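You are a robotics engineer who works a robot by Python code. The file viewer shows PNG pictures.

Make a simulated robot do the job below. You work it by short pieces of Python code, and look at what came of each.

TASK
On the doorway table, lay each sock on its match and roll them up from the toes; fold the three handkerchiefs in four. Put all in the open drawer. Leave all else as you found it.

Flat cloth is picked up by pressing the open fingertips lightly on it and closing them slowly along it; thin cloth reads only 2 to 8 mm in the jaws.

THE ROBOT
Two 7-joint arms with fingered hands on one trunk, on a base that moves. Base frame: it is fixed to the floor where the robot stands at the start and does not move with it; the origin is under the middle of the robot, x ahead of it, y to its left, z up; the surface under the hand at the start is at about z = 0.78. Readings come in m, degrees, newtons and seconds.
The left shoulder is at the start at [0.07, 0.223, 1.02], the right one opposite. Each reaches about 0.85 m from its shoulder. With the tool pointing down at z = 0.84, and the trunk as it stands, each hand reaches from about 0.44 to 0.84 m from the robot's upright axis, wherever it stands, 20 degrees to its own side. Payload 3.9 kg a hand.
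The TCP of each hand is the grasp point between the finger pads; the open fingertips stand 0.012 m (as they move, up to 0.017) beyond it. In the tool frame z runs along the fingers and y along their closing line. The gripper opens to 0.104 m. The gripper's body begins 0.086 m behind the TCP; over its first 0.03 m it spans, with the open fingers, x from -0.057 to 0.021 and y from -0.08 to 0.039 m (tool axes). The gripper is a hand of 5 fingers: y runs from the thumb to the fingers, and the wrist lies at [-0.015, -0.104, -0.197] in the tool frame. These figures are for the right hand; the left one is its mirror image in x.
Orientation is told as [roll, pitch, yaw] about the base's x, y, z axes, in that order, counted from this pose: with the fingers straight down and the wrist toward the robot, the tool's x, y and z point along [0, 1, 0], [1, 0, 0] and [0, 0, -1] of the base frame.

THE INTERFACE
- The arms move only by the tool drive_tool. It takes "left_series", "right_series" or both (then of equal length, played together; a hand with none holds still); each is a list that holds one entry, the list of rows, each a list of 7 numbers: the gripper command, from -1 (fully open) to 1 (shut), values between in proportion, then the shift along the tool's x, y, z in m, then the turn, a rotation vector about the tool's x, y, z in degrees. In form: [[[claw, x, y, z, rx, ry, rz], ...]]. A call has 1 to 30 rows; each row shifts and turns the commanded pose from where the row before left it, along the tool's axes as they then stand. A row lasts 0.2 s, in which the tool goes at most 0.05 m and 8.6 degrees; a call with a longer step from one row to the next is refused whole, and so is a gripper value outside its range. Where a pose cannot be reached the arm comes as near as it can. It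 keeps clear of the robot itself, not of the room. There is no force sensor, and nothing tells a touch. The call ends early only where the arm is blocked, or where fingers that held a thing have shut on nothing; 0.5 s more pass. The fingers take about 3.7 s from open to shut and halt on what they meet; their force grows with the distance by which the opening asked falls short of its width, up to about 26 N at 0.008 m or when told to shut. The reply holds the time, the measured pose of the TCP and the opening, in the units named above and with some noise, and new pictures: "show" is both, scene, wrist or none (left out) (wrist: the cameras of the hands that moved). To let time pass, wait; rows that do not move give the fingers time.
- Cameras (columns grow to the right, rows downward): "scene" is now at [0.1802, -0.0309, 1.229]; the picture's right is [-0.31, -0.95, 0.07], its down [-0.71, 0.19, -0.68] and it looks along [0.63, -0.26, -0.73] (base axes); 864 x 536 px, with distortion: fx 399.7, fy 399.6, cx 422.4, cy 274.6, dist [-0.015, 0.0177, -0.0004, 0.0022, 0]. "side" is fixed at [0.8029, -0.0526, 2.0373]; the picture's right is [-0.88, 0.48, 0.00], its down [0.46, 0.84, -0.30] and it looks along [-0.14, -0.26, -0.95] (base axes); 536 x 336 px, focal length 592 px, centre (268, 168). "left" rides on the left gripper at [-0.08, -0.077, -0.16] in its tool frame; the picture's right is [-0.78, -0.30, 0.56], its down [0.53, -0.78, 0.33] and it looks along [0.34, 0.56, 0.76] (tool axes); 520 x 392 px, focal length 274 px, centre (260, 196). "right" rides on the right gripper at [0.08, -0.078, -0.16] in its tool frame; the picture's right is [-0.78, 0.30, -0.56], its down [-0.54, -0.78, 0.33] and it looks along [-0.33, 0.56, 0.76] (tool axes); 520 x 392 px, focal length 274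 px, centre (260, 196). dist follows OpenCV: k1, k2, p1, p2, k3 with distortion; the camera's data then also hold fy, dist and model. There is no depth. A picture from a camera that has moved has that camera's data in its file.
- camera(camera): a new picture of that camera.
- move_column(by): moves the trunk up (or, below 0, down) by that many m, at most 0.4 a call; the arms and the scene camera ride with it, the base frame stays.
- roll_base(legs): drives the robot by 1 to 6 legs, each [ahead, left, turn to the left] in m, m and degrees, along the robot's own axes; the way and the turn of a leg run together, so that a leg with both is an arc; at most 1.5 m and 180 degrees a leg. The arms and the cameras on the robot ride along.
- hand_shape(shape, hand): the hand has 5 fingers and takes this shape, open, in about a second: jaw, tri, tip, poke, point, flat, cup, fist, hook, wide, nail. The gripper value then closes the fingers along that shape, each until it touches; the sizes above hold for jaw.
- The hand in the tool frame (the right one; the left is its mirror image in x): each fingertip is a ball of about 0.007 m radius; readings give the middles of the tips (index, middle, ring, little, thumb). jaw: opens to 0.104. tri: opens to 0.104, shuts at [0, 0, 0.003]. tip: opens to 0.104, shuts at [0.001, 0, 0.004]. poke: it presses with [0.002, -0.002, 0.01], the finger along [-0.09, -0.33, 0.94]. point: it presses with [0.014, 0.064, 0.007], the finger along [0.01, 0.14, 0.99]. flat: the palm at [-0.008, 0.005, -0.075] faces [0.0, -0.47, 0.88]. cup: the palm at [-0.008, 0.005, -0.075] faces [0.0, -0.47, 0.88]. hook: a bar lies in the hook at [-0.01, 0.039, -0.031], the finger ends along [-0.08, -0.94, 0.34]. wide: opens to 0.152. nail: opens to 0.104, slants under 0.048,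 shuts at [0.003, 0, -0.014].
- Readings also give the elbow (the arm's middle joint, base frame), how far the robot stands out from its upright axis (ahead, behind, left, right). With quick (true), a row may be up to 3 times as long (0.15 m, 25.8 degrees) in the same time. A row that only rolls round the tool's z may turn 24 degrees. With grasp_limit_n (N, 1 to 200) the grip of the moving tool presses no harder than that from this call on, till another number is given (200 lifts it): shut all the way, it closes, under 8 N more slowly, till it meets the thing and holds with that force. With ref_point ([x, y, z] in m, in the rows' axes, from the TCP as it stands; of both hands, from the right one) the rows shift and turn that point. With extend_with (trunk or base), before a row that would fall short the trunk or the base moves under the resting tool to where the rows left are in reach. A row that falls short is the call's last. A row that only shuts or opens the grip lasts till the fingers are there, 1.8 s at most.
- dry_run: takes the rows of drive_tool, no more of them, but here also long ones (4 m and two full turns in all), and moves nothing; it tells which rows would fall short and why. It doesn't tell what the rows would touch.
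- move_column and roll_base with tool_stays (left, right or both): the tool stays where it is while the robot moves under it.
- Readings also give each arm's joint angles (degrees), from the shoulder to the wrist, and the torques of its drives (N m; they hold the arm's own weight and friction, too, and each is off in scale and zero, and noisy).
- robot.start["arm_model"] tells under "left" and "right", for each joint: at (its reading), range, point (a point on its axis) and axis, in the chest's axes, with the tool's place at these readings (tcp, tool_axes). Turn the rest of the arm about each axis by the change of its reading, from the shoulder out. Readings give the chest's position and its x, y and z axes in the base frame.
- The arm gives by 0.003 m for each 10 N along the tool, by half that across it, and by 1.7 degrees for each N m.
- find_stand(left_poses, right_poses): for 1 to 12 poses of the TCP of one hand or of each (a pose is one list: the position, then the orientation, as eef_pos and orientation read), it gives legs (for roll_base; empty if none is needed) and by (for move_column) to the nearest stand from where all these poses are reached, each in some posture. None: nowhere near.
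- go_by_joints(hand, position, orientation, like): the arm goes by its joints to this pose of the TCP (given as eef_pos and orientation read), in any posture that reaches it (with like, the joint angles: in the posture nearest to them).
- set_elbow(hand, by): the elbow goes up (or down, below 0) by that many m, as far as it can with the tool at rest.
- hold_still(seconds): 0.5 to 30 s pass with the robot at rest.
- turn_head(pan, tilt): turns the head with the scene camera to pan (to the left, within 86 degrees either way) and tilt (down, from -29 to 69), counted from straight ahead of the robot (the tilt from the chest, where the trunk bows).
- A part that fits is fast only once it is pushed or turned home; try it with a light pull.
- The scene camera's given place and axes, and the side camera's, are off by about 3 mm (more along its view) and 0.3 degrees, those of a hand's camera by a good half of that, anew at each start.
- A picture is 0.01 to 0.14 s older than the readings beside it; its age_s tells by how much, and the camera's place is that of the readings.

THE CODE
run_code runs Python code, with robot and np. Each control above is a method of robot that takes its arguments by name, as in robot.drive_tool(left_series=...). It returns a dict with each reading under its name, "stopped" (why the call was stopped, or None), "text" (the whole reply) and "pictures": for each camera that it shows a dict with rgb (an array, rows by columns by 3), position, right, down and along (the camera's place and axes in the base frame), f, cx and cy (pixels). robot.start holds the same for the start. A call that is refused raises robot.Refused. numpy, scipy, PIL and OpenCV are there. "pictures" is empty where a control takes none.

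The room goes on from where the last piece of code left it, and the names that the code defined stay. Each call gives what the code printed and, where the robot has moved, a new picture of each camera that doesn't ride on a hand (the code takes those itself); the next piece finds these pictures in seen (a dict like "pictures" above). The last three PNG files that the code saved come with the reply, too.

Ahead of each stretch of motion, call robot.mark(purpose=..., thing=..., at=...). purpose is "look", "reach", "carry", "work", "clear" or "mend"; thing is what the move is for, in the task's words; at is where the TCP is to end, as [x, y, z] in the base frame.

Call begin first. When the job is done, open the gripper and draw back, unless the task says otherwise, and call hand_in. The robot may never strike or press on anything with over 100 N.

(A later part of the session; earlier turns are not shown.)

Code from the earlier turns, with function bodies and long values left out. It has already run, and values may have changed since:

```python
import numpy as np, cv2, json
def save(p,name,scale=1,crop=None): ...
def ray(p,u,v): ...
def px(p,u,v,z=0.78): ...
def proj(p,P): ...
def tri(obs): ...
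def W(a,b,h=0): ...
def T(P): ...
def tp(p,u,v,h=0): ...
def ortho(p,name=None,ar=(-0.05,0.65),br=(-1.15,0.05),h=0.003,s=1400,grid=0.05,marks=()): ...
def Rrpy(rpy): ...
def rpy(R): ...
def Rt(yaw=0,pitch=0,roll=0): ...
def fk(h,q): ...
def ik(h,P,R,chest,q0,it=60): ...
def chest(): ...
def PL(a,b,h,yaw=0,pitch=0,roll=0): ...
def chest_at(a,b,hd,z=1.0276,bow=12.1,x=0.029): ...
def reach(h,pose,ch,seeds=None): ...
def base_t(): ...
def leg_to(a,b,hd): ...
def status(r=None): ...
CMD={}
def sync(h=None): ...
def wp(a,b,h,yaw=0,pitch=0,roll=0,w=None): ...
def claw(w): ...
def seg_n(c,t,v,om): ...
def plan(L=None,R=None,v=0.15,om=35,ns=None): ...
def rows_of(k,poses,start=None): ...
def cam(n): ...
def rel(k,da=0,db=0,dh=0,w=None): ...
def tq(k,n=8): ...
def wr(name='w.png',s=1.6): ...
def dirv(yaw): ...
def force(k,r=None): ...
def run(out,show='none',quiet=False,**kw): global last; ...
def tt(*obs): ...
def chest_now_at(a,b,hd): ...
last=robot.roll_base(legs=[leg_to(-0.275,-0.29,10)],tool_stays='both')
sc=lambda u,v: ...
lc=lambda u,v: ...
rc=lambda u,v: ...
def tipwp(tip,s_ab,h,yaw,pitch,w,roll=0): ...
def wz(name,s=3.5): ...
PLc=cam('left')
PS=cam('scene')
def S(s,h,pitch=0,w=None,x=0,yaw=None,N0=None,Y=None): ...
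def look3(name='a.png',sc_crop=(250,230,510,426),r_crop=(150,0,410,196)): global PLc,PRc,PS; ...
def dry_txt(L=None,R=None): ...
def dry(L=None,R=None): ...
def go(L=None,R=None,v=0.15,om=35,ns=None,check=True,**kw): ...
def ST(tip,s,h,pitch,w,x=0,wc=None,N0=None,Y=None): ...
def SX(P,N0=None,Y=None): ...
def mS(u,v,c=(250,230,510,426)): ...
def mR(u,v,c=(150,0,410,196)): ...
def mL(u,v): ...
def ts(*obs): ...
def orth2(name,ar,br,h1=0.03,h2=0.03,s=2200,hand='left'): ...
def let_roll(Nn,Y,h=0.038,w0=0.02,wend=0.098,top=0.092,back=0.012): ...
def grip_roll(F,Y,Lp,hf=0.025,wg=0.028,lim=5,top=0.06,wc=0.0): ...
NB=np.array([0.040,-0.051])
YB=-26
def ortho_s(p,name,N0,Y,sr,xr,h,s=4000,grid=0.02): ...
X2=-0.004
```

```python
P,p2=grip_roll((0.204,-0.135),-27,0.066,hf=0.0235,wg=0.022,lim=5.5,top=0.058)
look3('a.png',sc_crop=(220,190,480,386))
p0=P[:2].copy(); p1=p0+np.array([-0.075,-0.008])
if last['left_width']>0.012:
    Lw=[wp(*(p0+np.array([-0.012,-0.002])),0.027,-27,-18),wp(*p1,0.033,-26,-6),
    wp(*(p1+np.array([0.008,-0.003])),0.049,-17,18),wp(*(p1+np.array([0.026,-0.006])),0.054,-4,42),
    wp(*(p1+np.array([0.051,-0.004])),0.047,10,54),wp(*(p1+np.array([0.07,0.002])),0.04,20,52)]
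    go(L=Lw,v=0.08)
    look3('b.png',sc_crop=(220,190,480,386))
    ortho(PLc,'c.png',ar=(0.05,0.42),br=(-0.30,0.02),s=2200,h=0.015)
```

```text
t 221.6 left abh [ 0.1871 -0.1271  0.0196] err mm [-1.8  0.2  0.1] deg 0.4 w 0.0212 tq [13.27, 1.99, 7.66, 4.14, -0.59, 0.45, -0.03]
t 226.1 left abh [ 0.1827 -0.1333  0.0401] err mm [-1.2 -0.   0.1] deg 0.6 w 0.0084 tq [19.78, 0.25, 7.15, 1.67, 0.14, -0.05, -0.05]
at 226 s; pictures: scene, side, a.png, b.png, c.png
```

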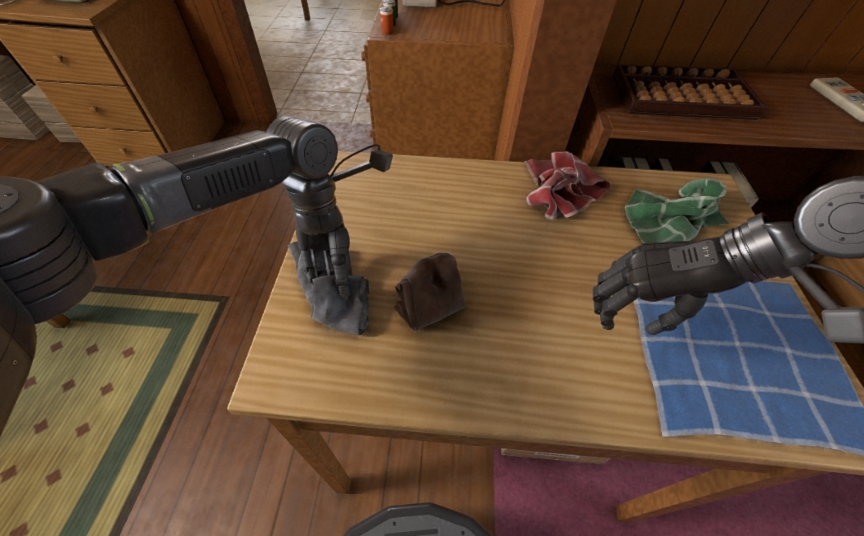

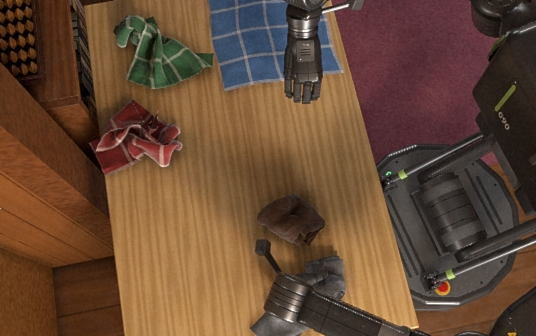

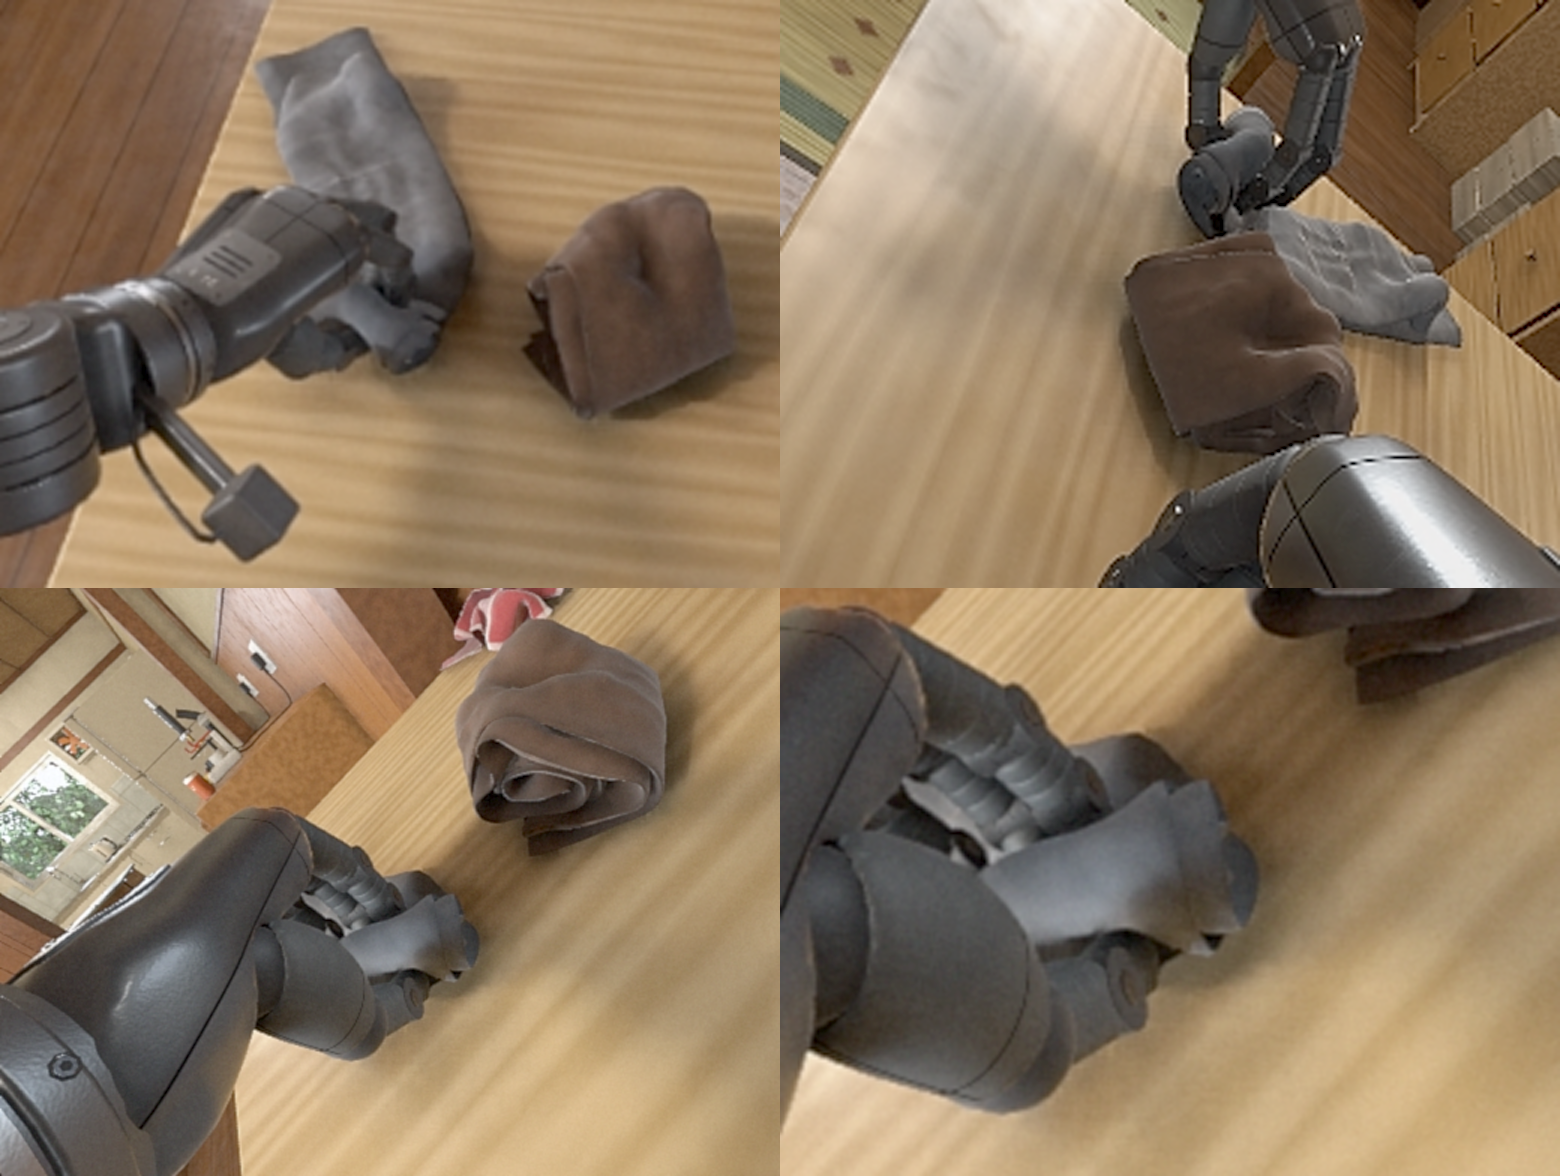

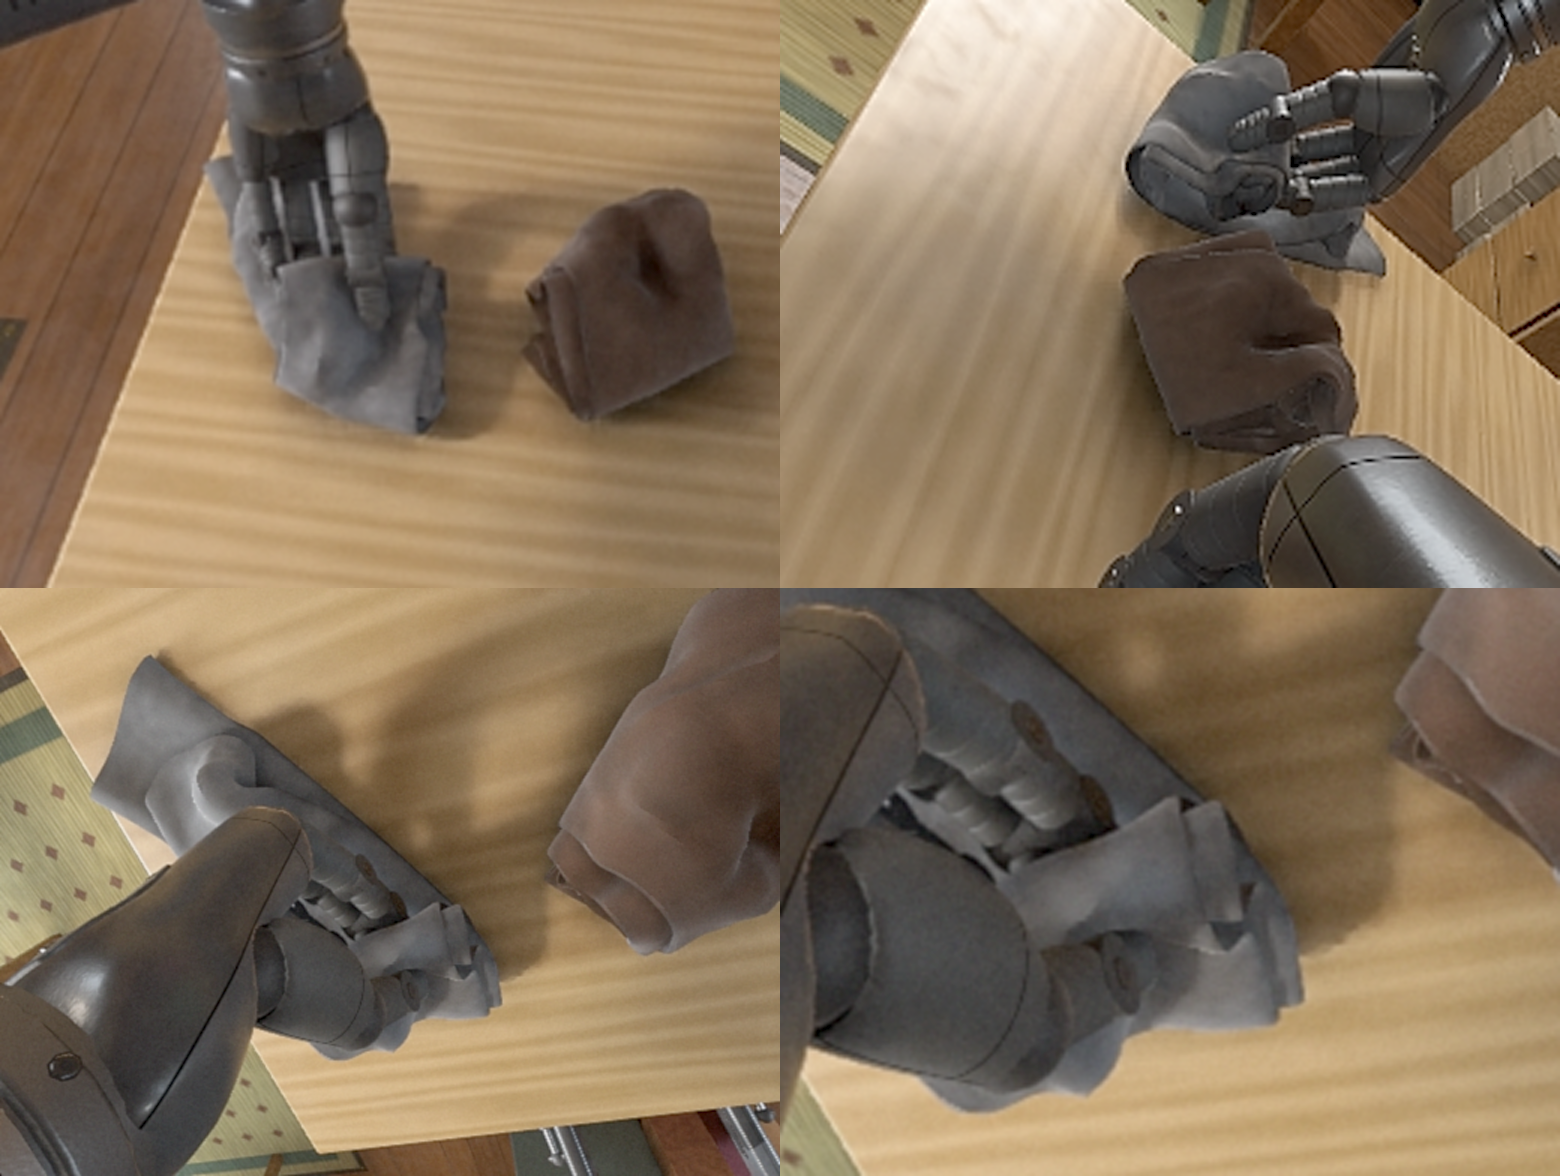

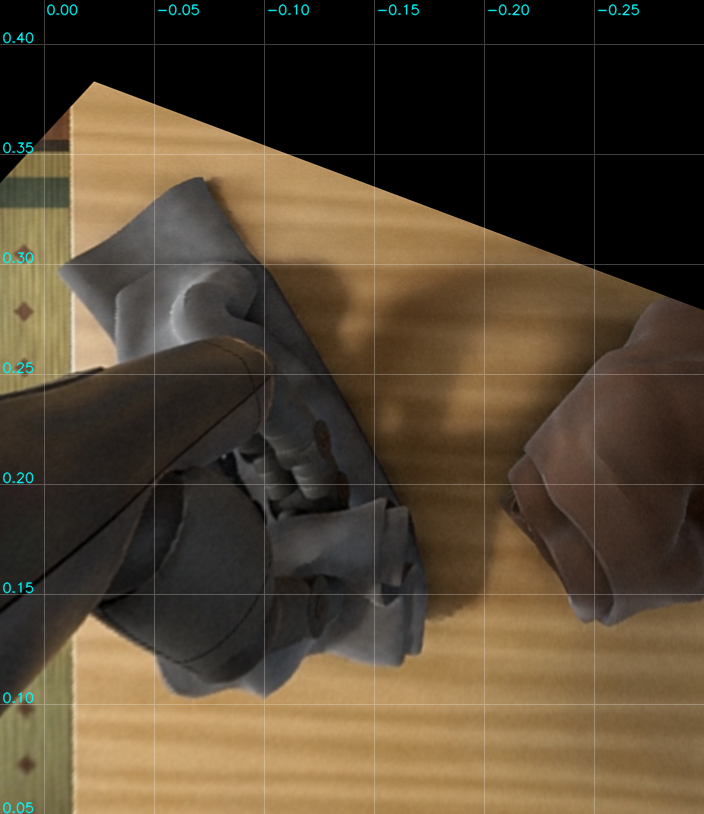

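```python
k=dict(N0=np.array([0.186,-0.125]),Y=32)
go(L=[S(0.0,0.036,43,**k)],v=0.05,quiet=True)
CMD['left'][2]=0.014
k=dict(N0=np.array([0.186,-0.125]),Y=28)
go(L=[ST('t',-0.012,0.037,16,0.04,**k),ST('t',-0.011,0.029,-2,0.054,**k),S(0.016,0.07,-2,0.07,**k),S(-0.012,0.085,-6,0.096,**k)],v=[0.05,0.05,0.08,0.08],ns=[6,4,0,0])
look3('a.png',sc_crop=(220,190,480,386)); orth2('b.png',(0.05,0.38),(-0.28,0.02),0.033,0.033,s=2500)
```

```text
t 233.6 left abh [ 0.1729 -0.1317  0.0853] err mm [-2.5 -1.1  0.3] deg 0.3 w 0.0952 tq [16.17, -0.42, 7.59, 1.22, -0.79, -0.34, -0.02]
at 234 s; pictures: scene, side, a.png, b.png
```

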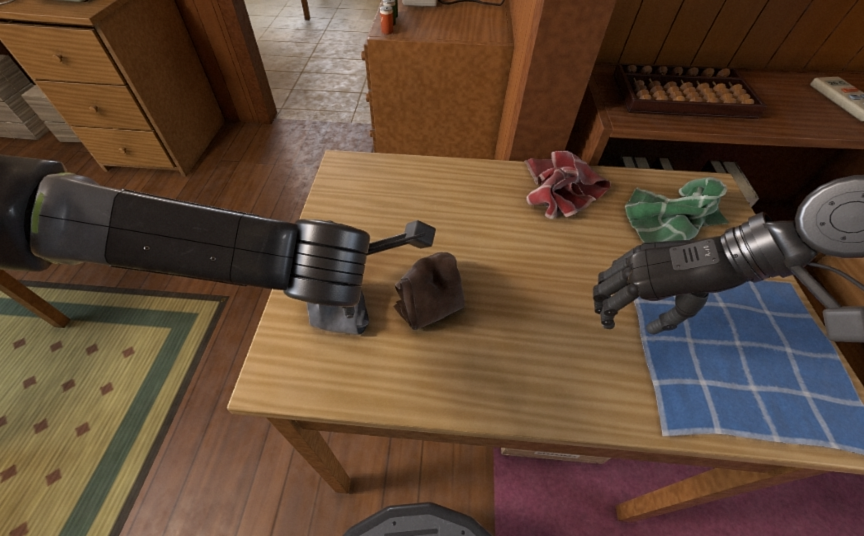

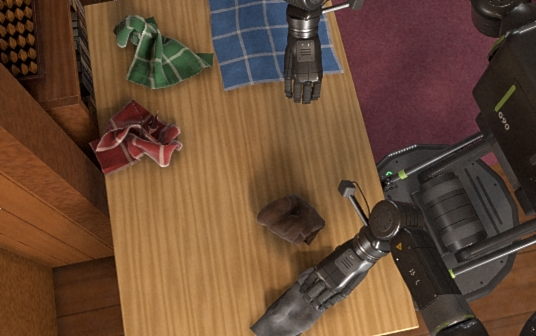

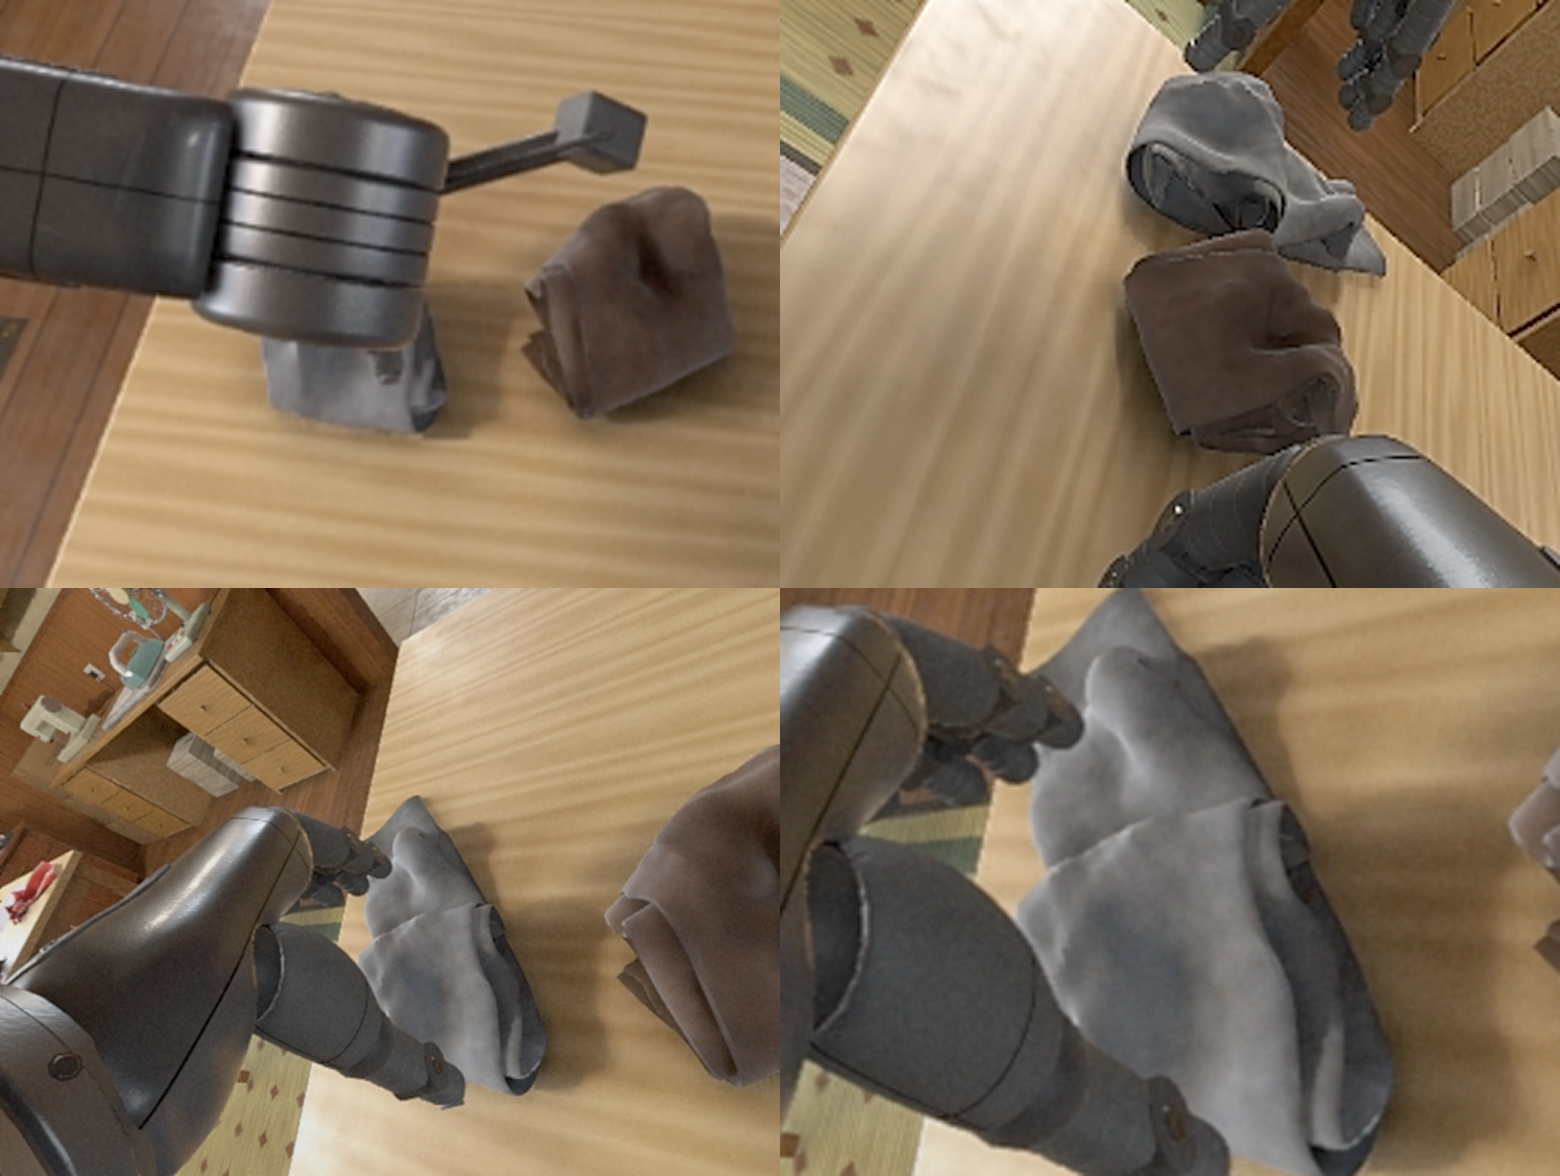

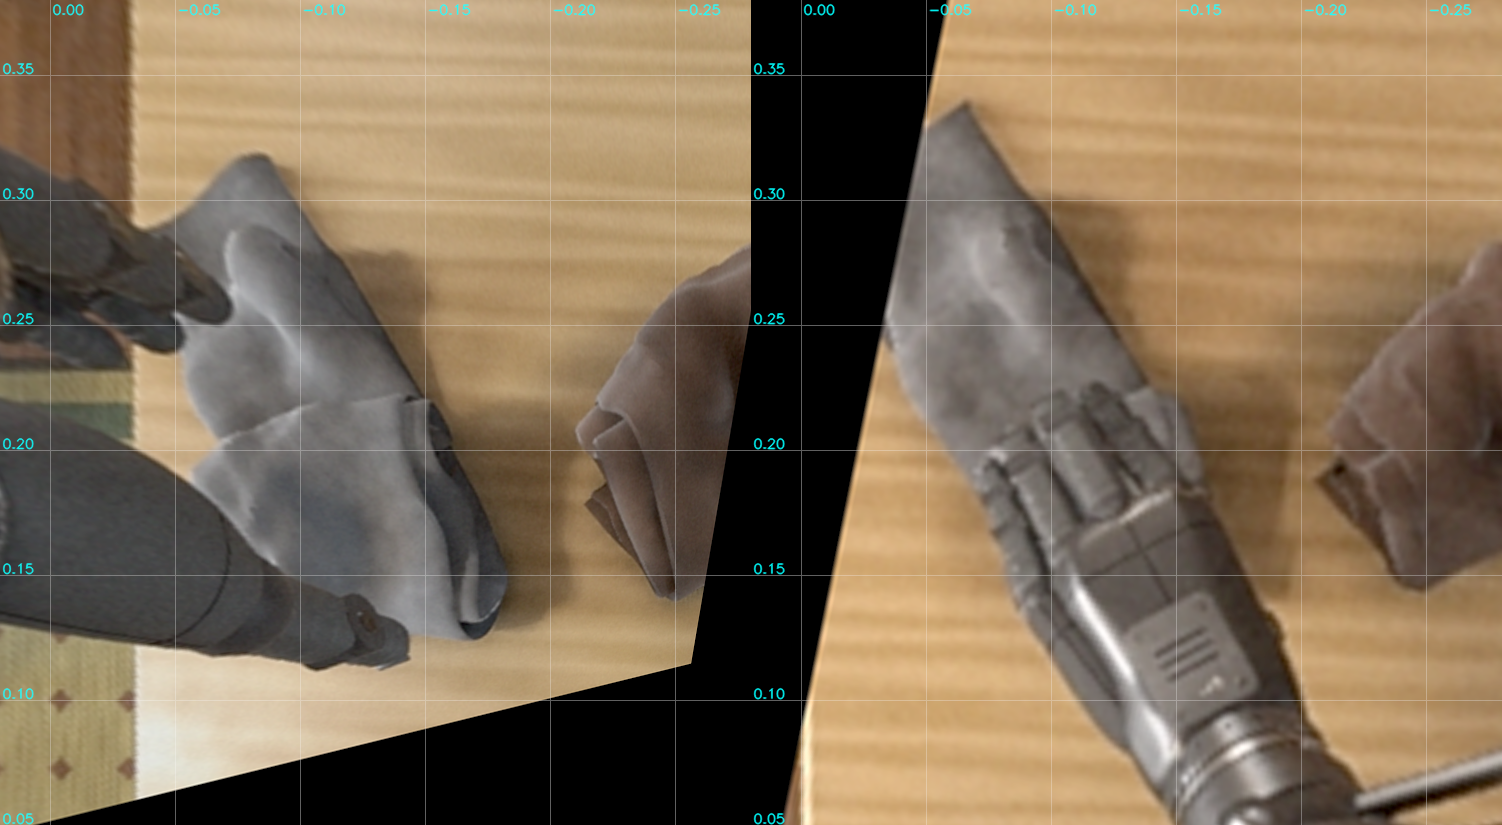

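```python
P,p2=grip_roll((0.213,-0.113),19,0.084,hf=0.028,wg=0.028,lim=6,top=0.066,wc=0.028)
look3('a.png',sc_crop=(220,190,480,386))
p0=P[:2].copy(); p1=p0+np.array([-0.048,-0.018]); dv=dirv(30)
Lw=[wp(*(p0+np.array([-0.012,-0.004])),0.031,20,-18),wp(*p1,0.037,23,-4),
    wp(*(p1+0.008*dv),0.052,26,20),wp(*(p1+0.022*dv),0.057,28,43),
    wp(*(p1+0.042*dv),0.051,30,56),wp(*(p1+0.056*dv),0.044,30,55)]
dry(Lw)
```

```text
t 239.7 left abh [ 0.1933 -0.12    0.0214] err mm [-1.4 -0.7 -0.2] deg 0.4 w 0.0252 tq [14.78, 0.0, 6.32, 2.22, -0.9, -0.51, -0.03]
every row is in reach
at 240 s; pictures: scene, side, a.png
```

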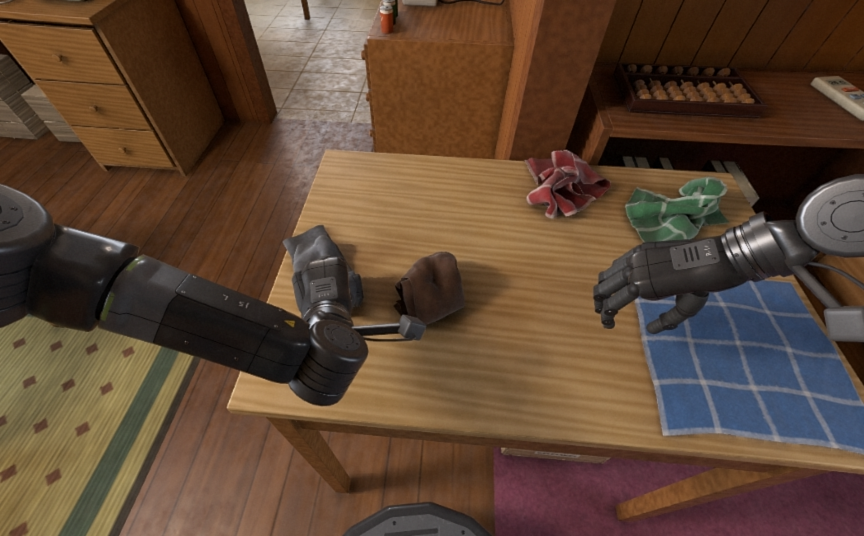

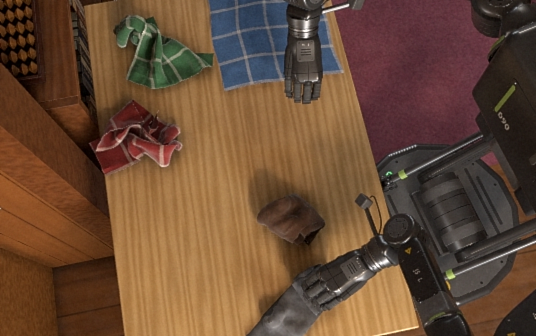

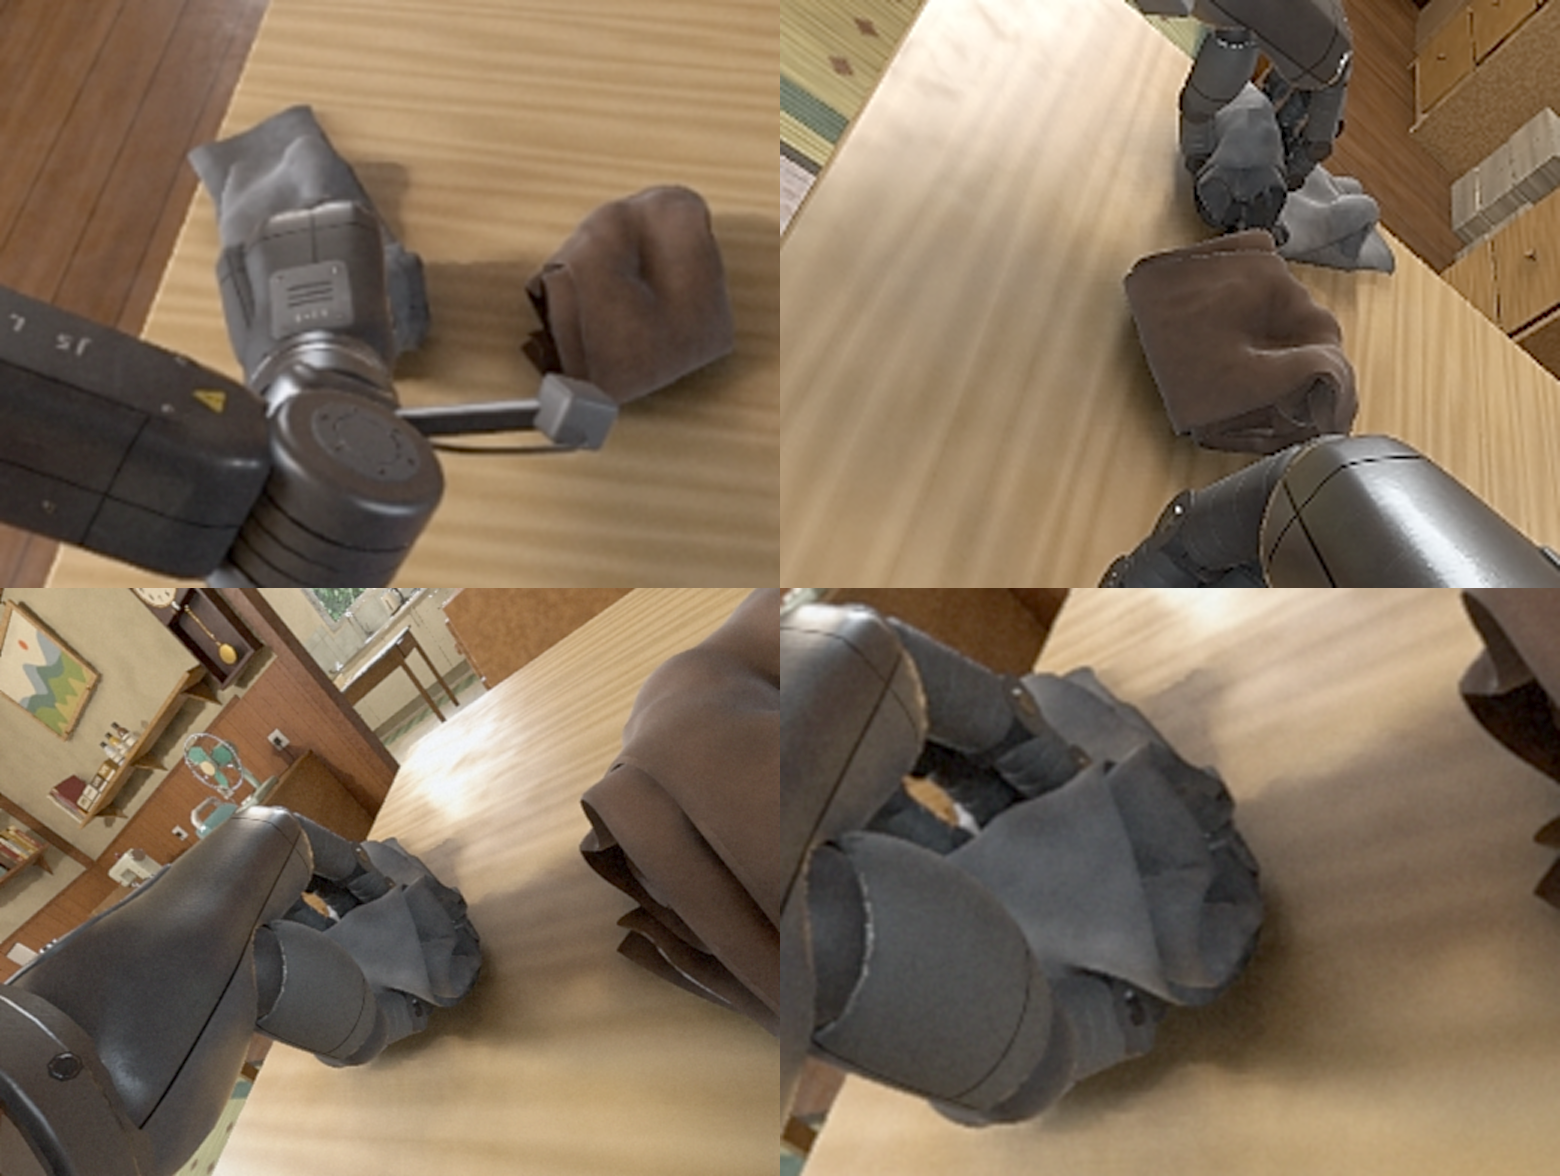

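```python
go(L=Lw,v=0.08)
look3('a.png',sc_crop=(220,190,480,386))
```

```text
t 243.4 left abh [ 0.1939 -0.1091  0.0442] err mm [-1.3  0.2  0.2] deg 0.3 w 0.024 tq [19.37, 0.15, 6.74, 1.59, 0.12, 0.03, 0.01]
at 243 s; pictures: scene, side, a.png
```

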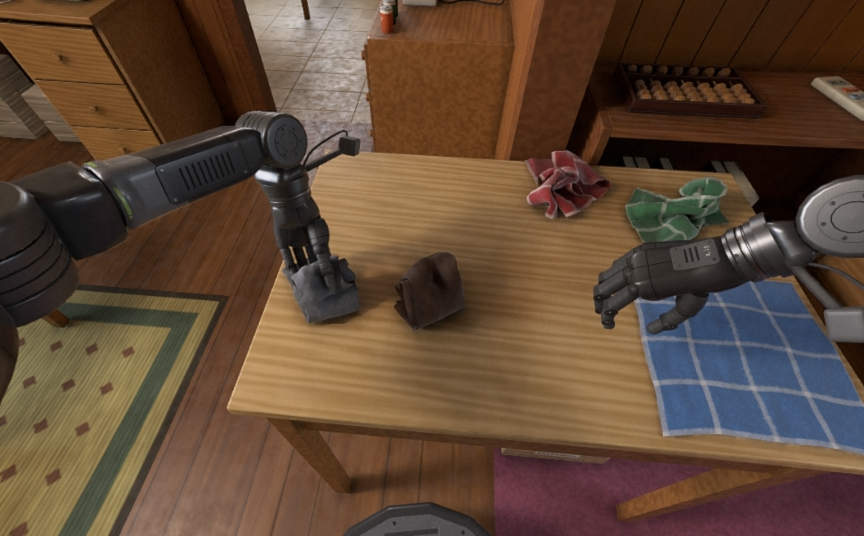

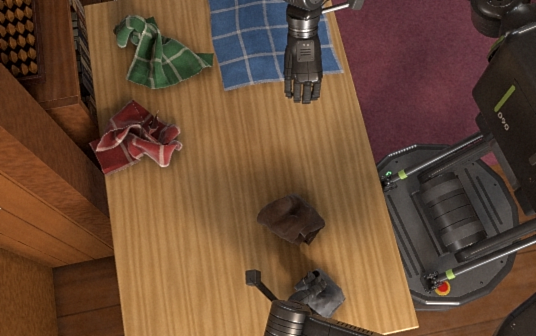

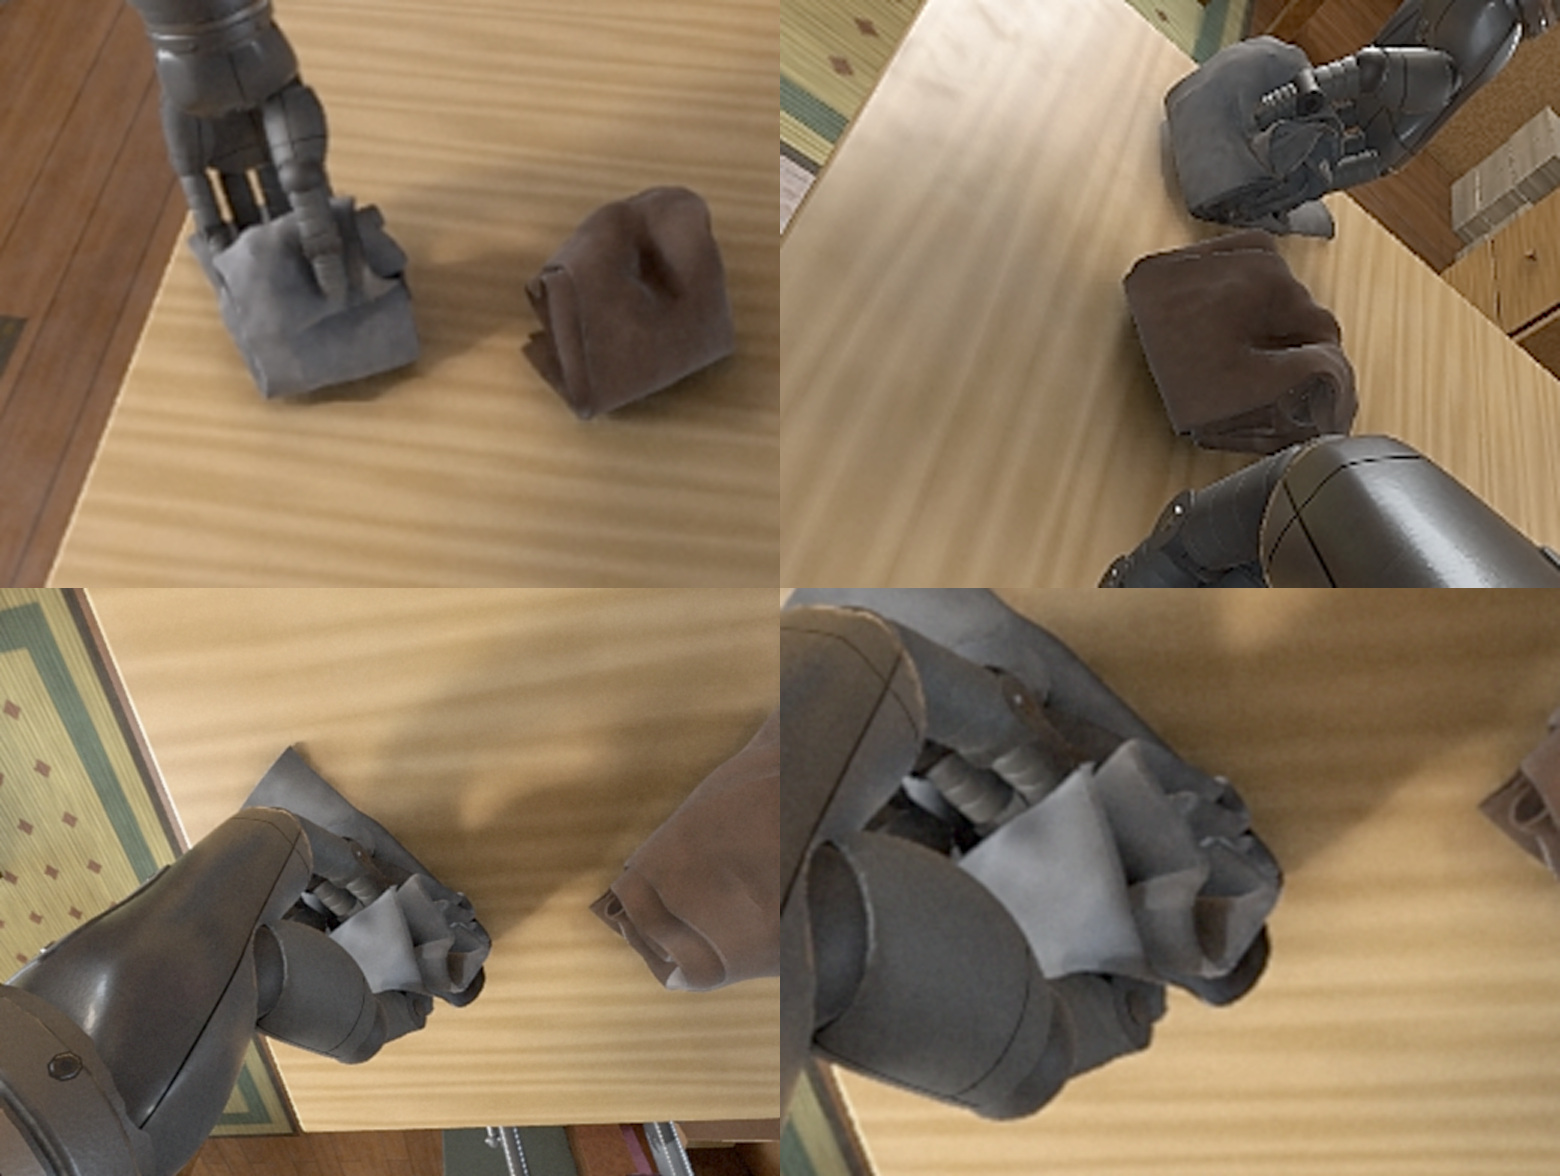

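```python
let_roll((0.195,-0.110),30,h=0.04,w0=0.026,top=0.094)
look3('a.png',sc_crop=(220,190,480,386)); orth2('b.png',(0.05,0.33),(-0.26,0.02),0.035,0.035,s=2700)
```

```text
t 248.1 left abh [ 0.1832 -0.1162  0.0939] err mm [-1.4 -0.2 -0.1] deg 0.4 w 0.0964 tq [16.19, 0.31, 7.43, 0.98, -0.84, -0.34, -0.01]
at 248 s; pictures: scene, side, a.png, b.png
```

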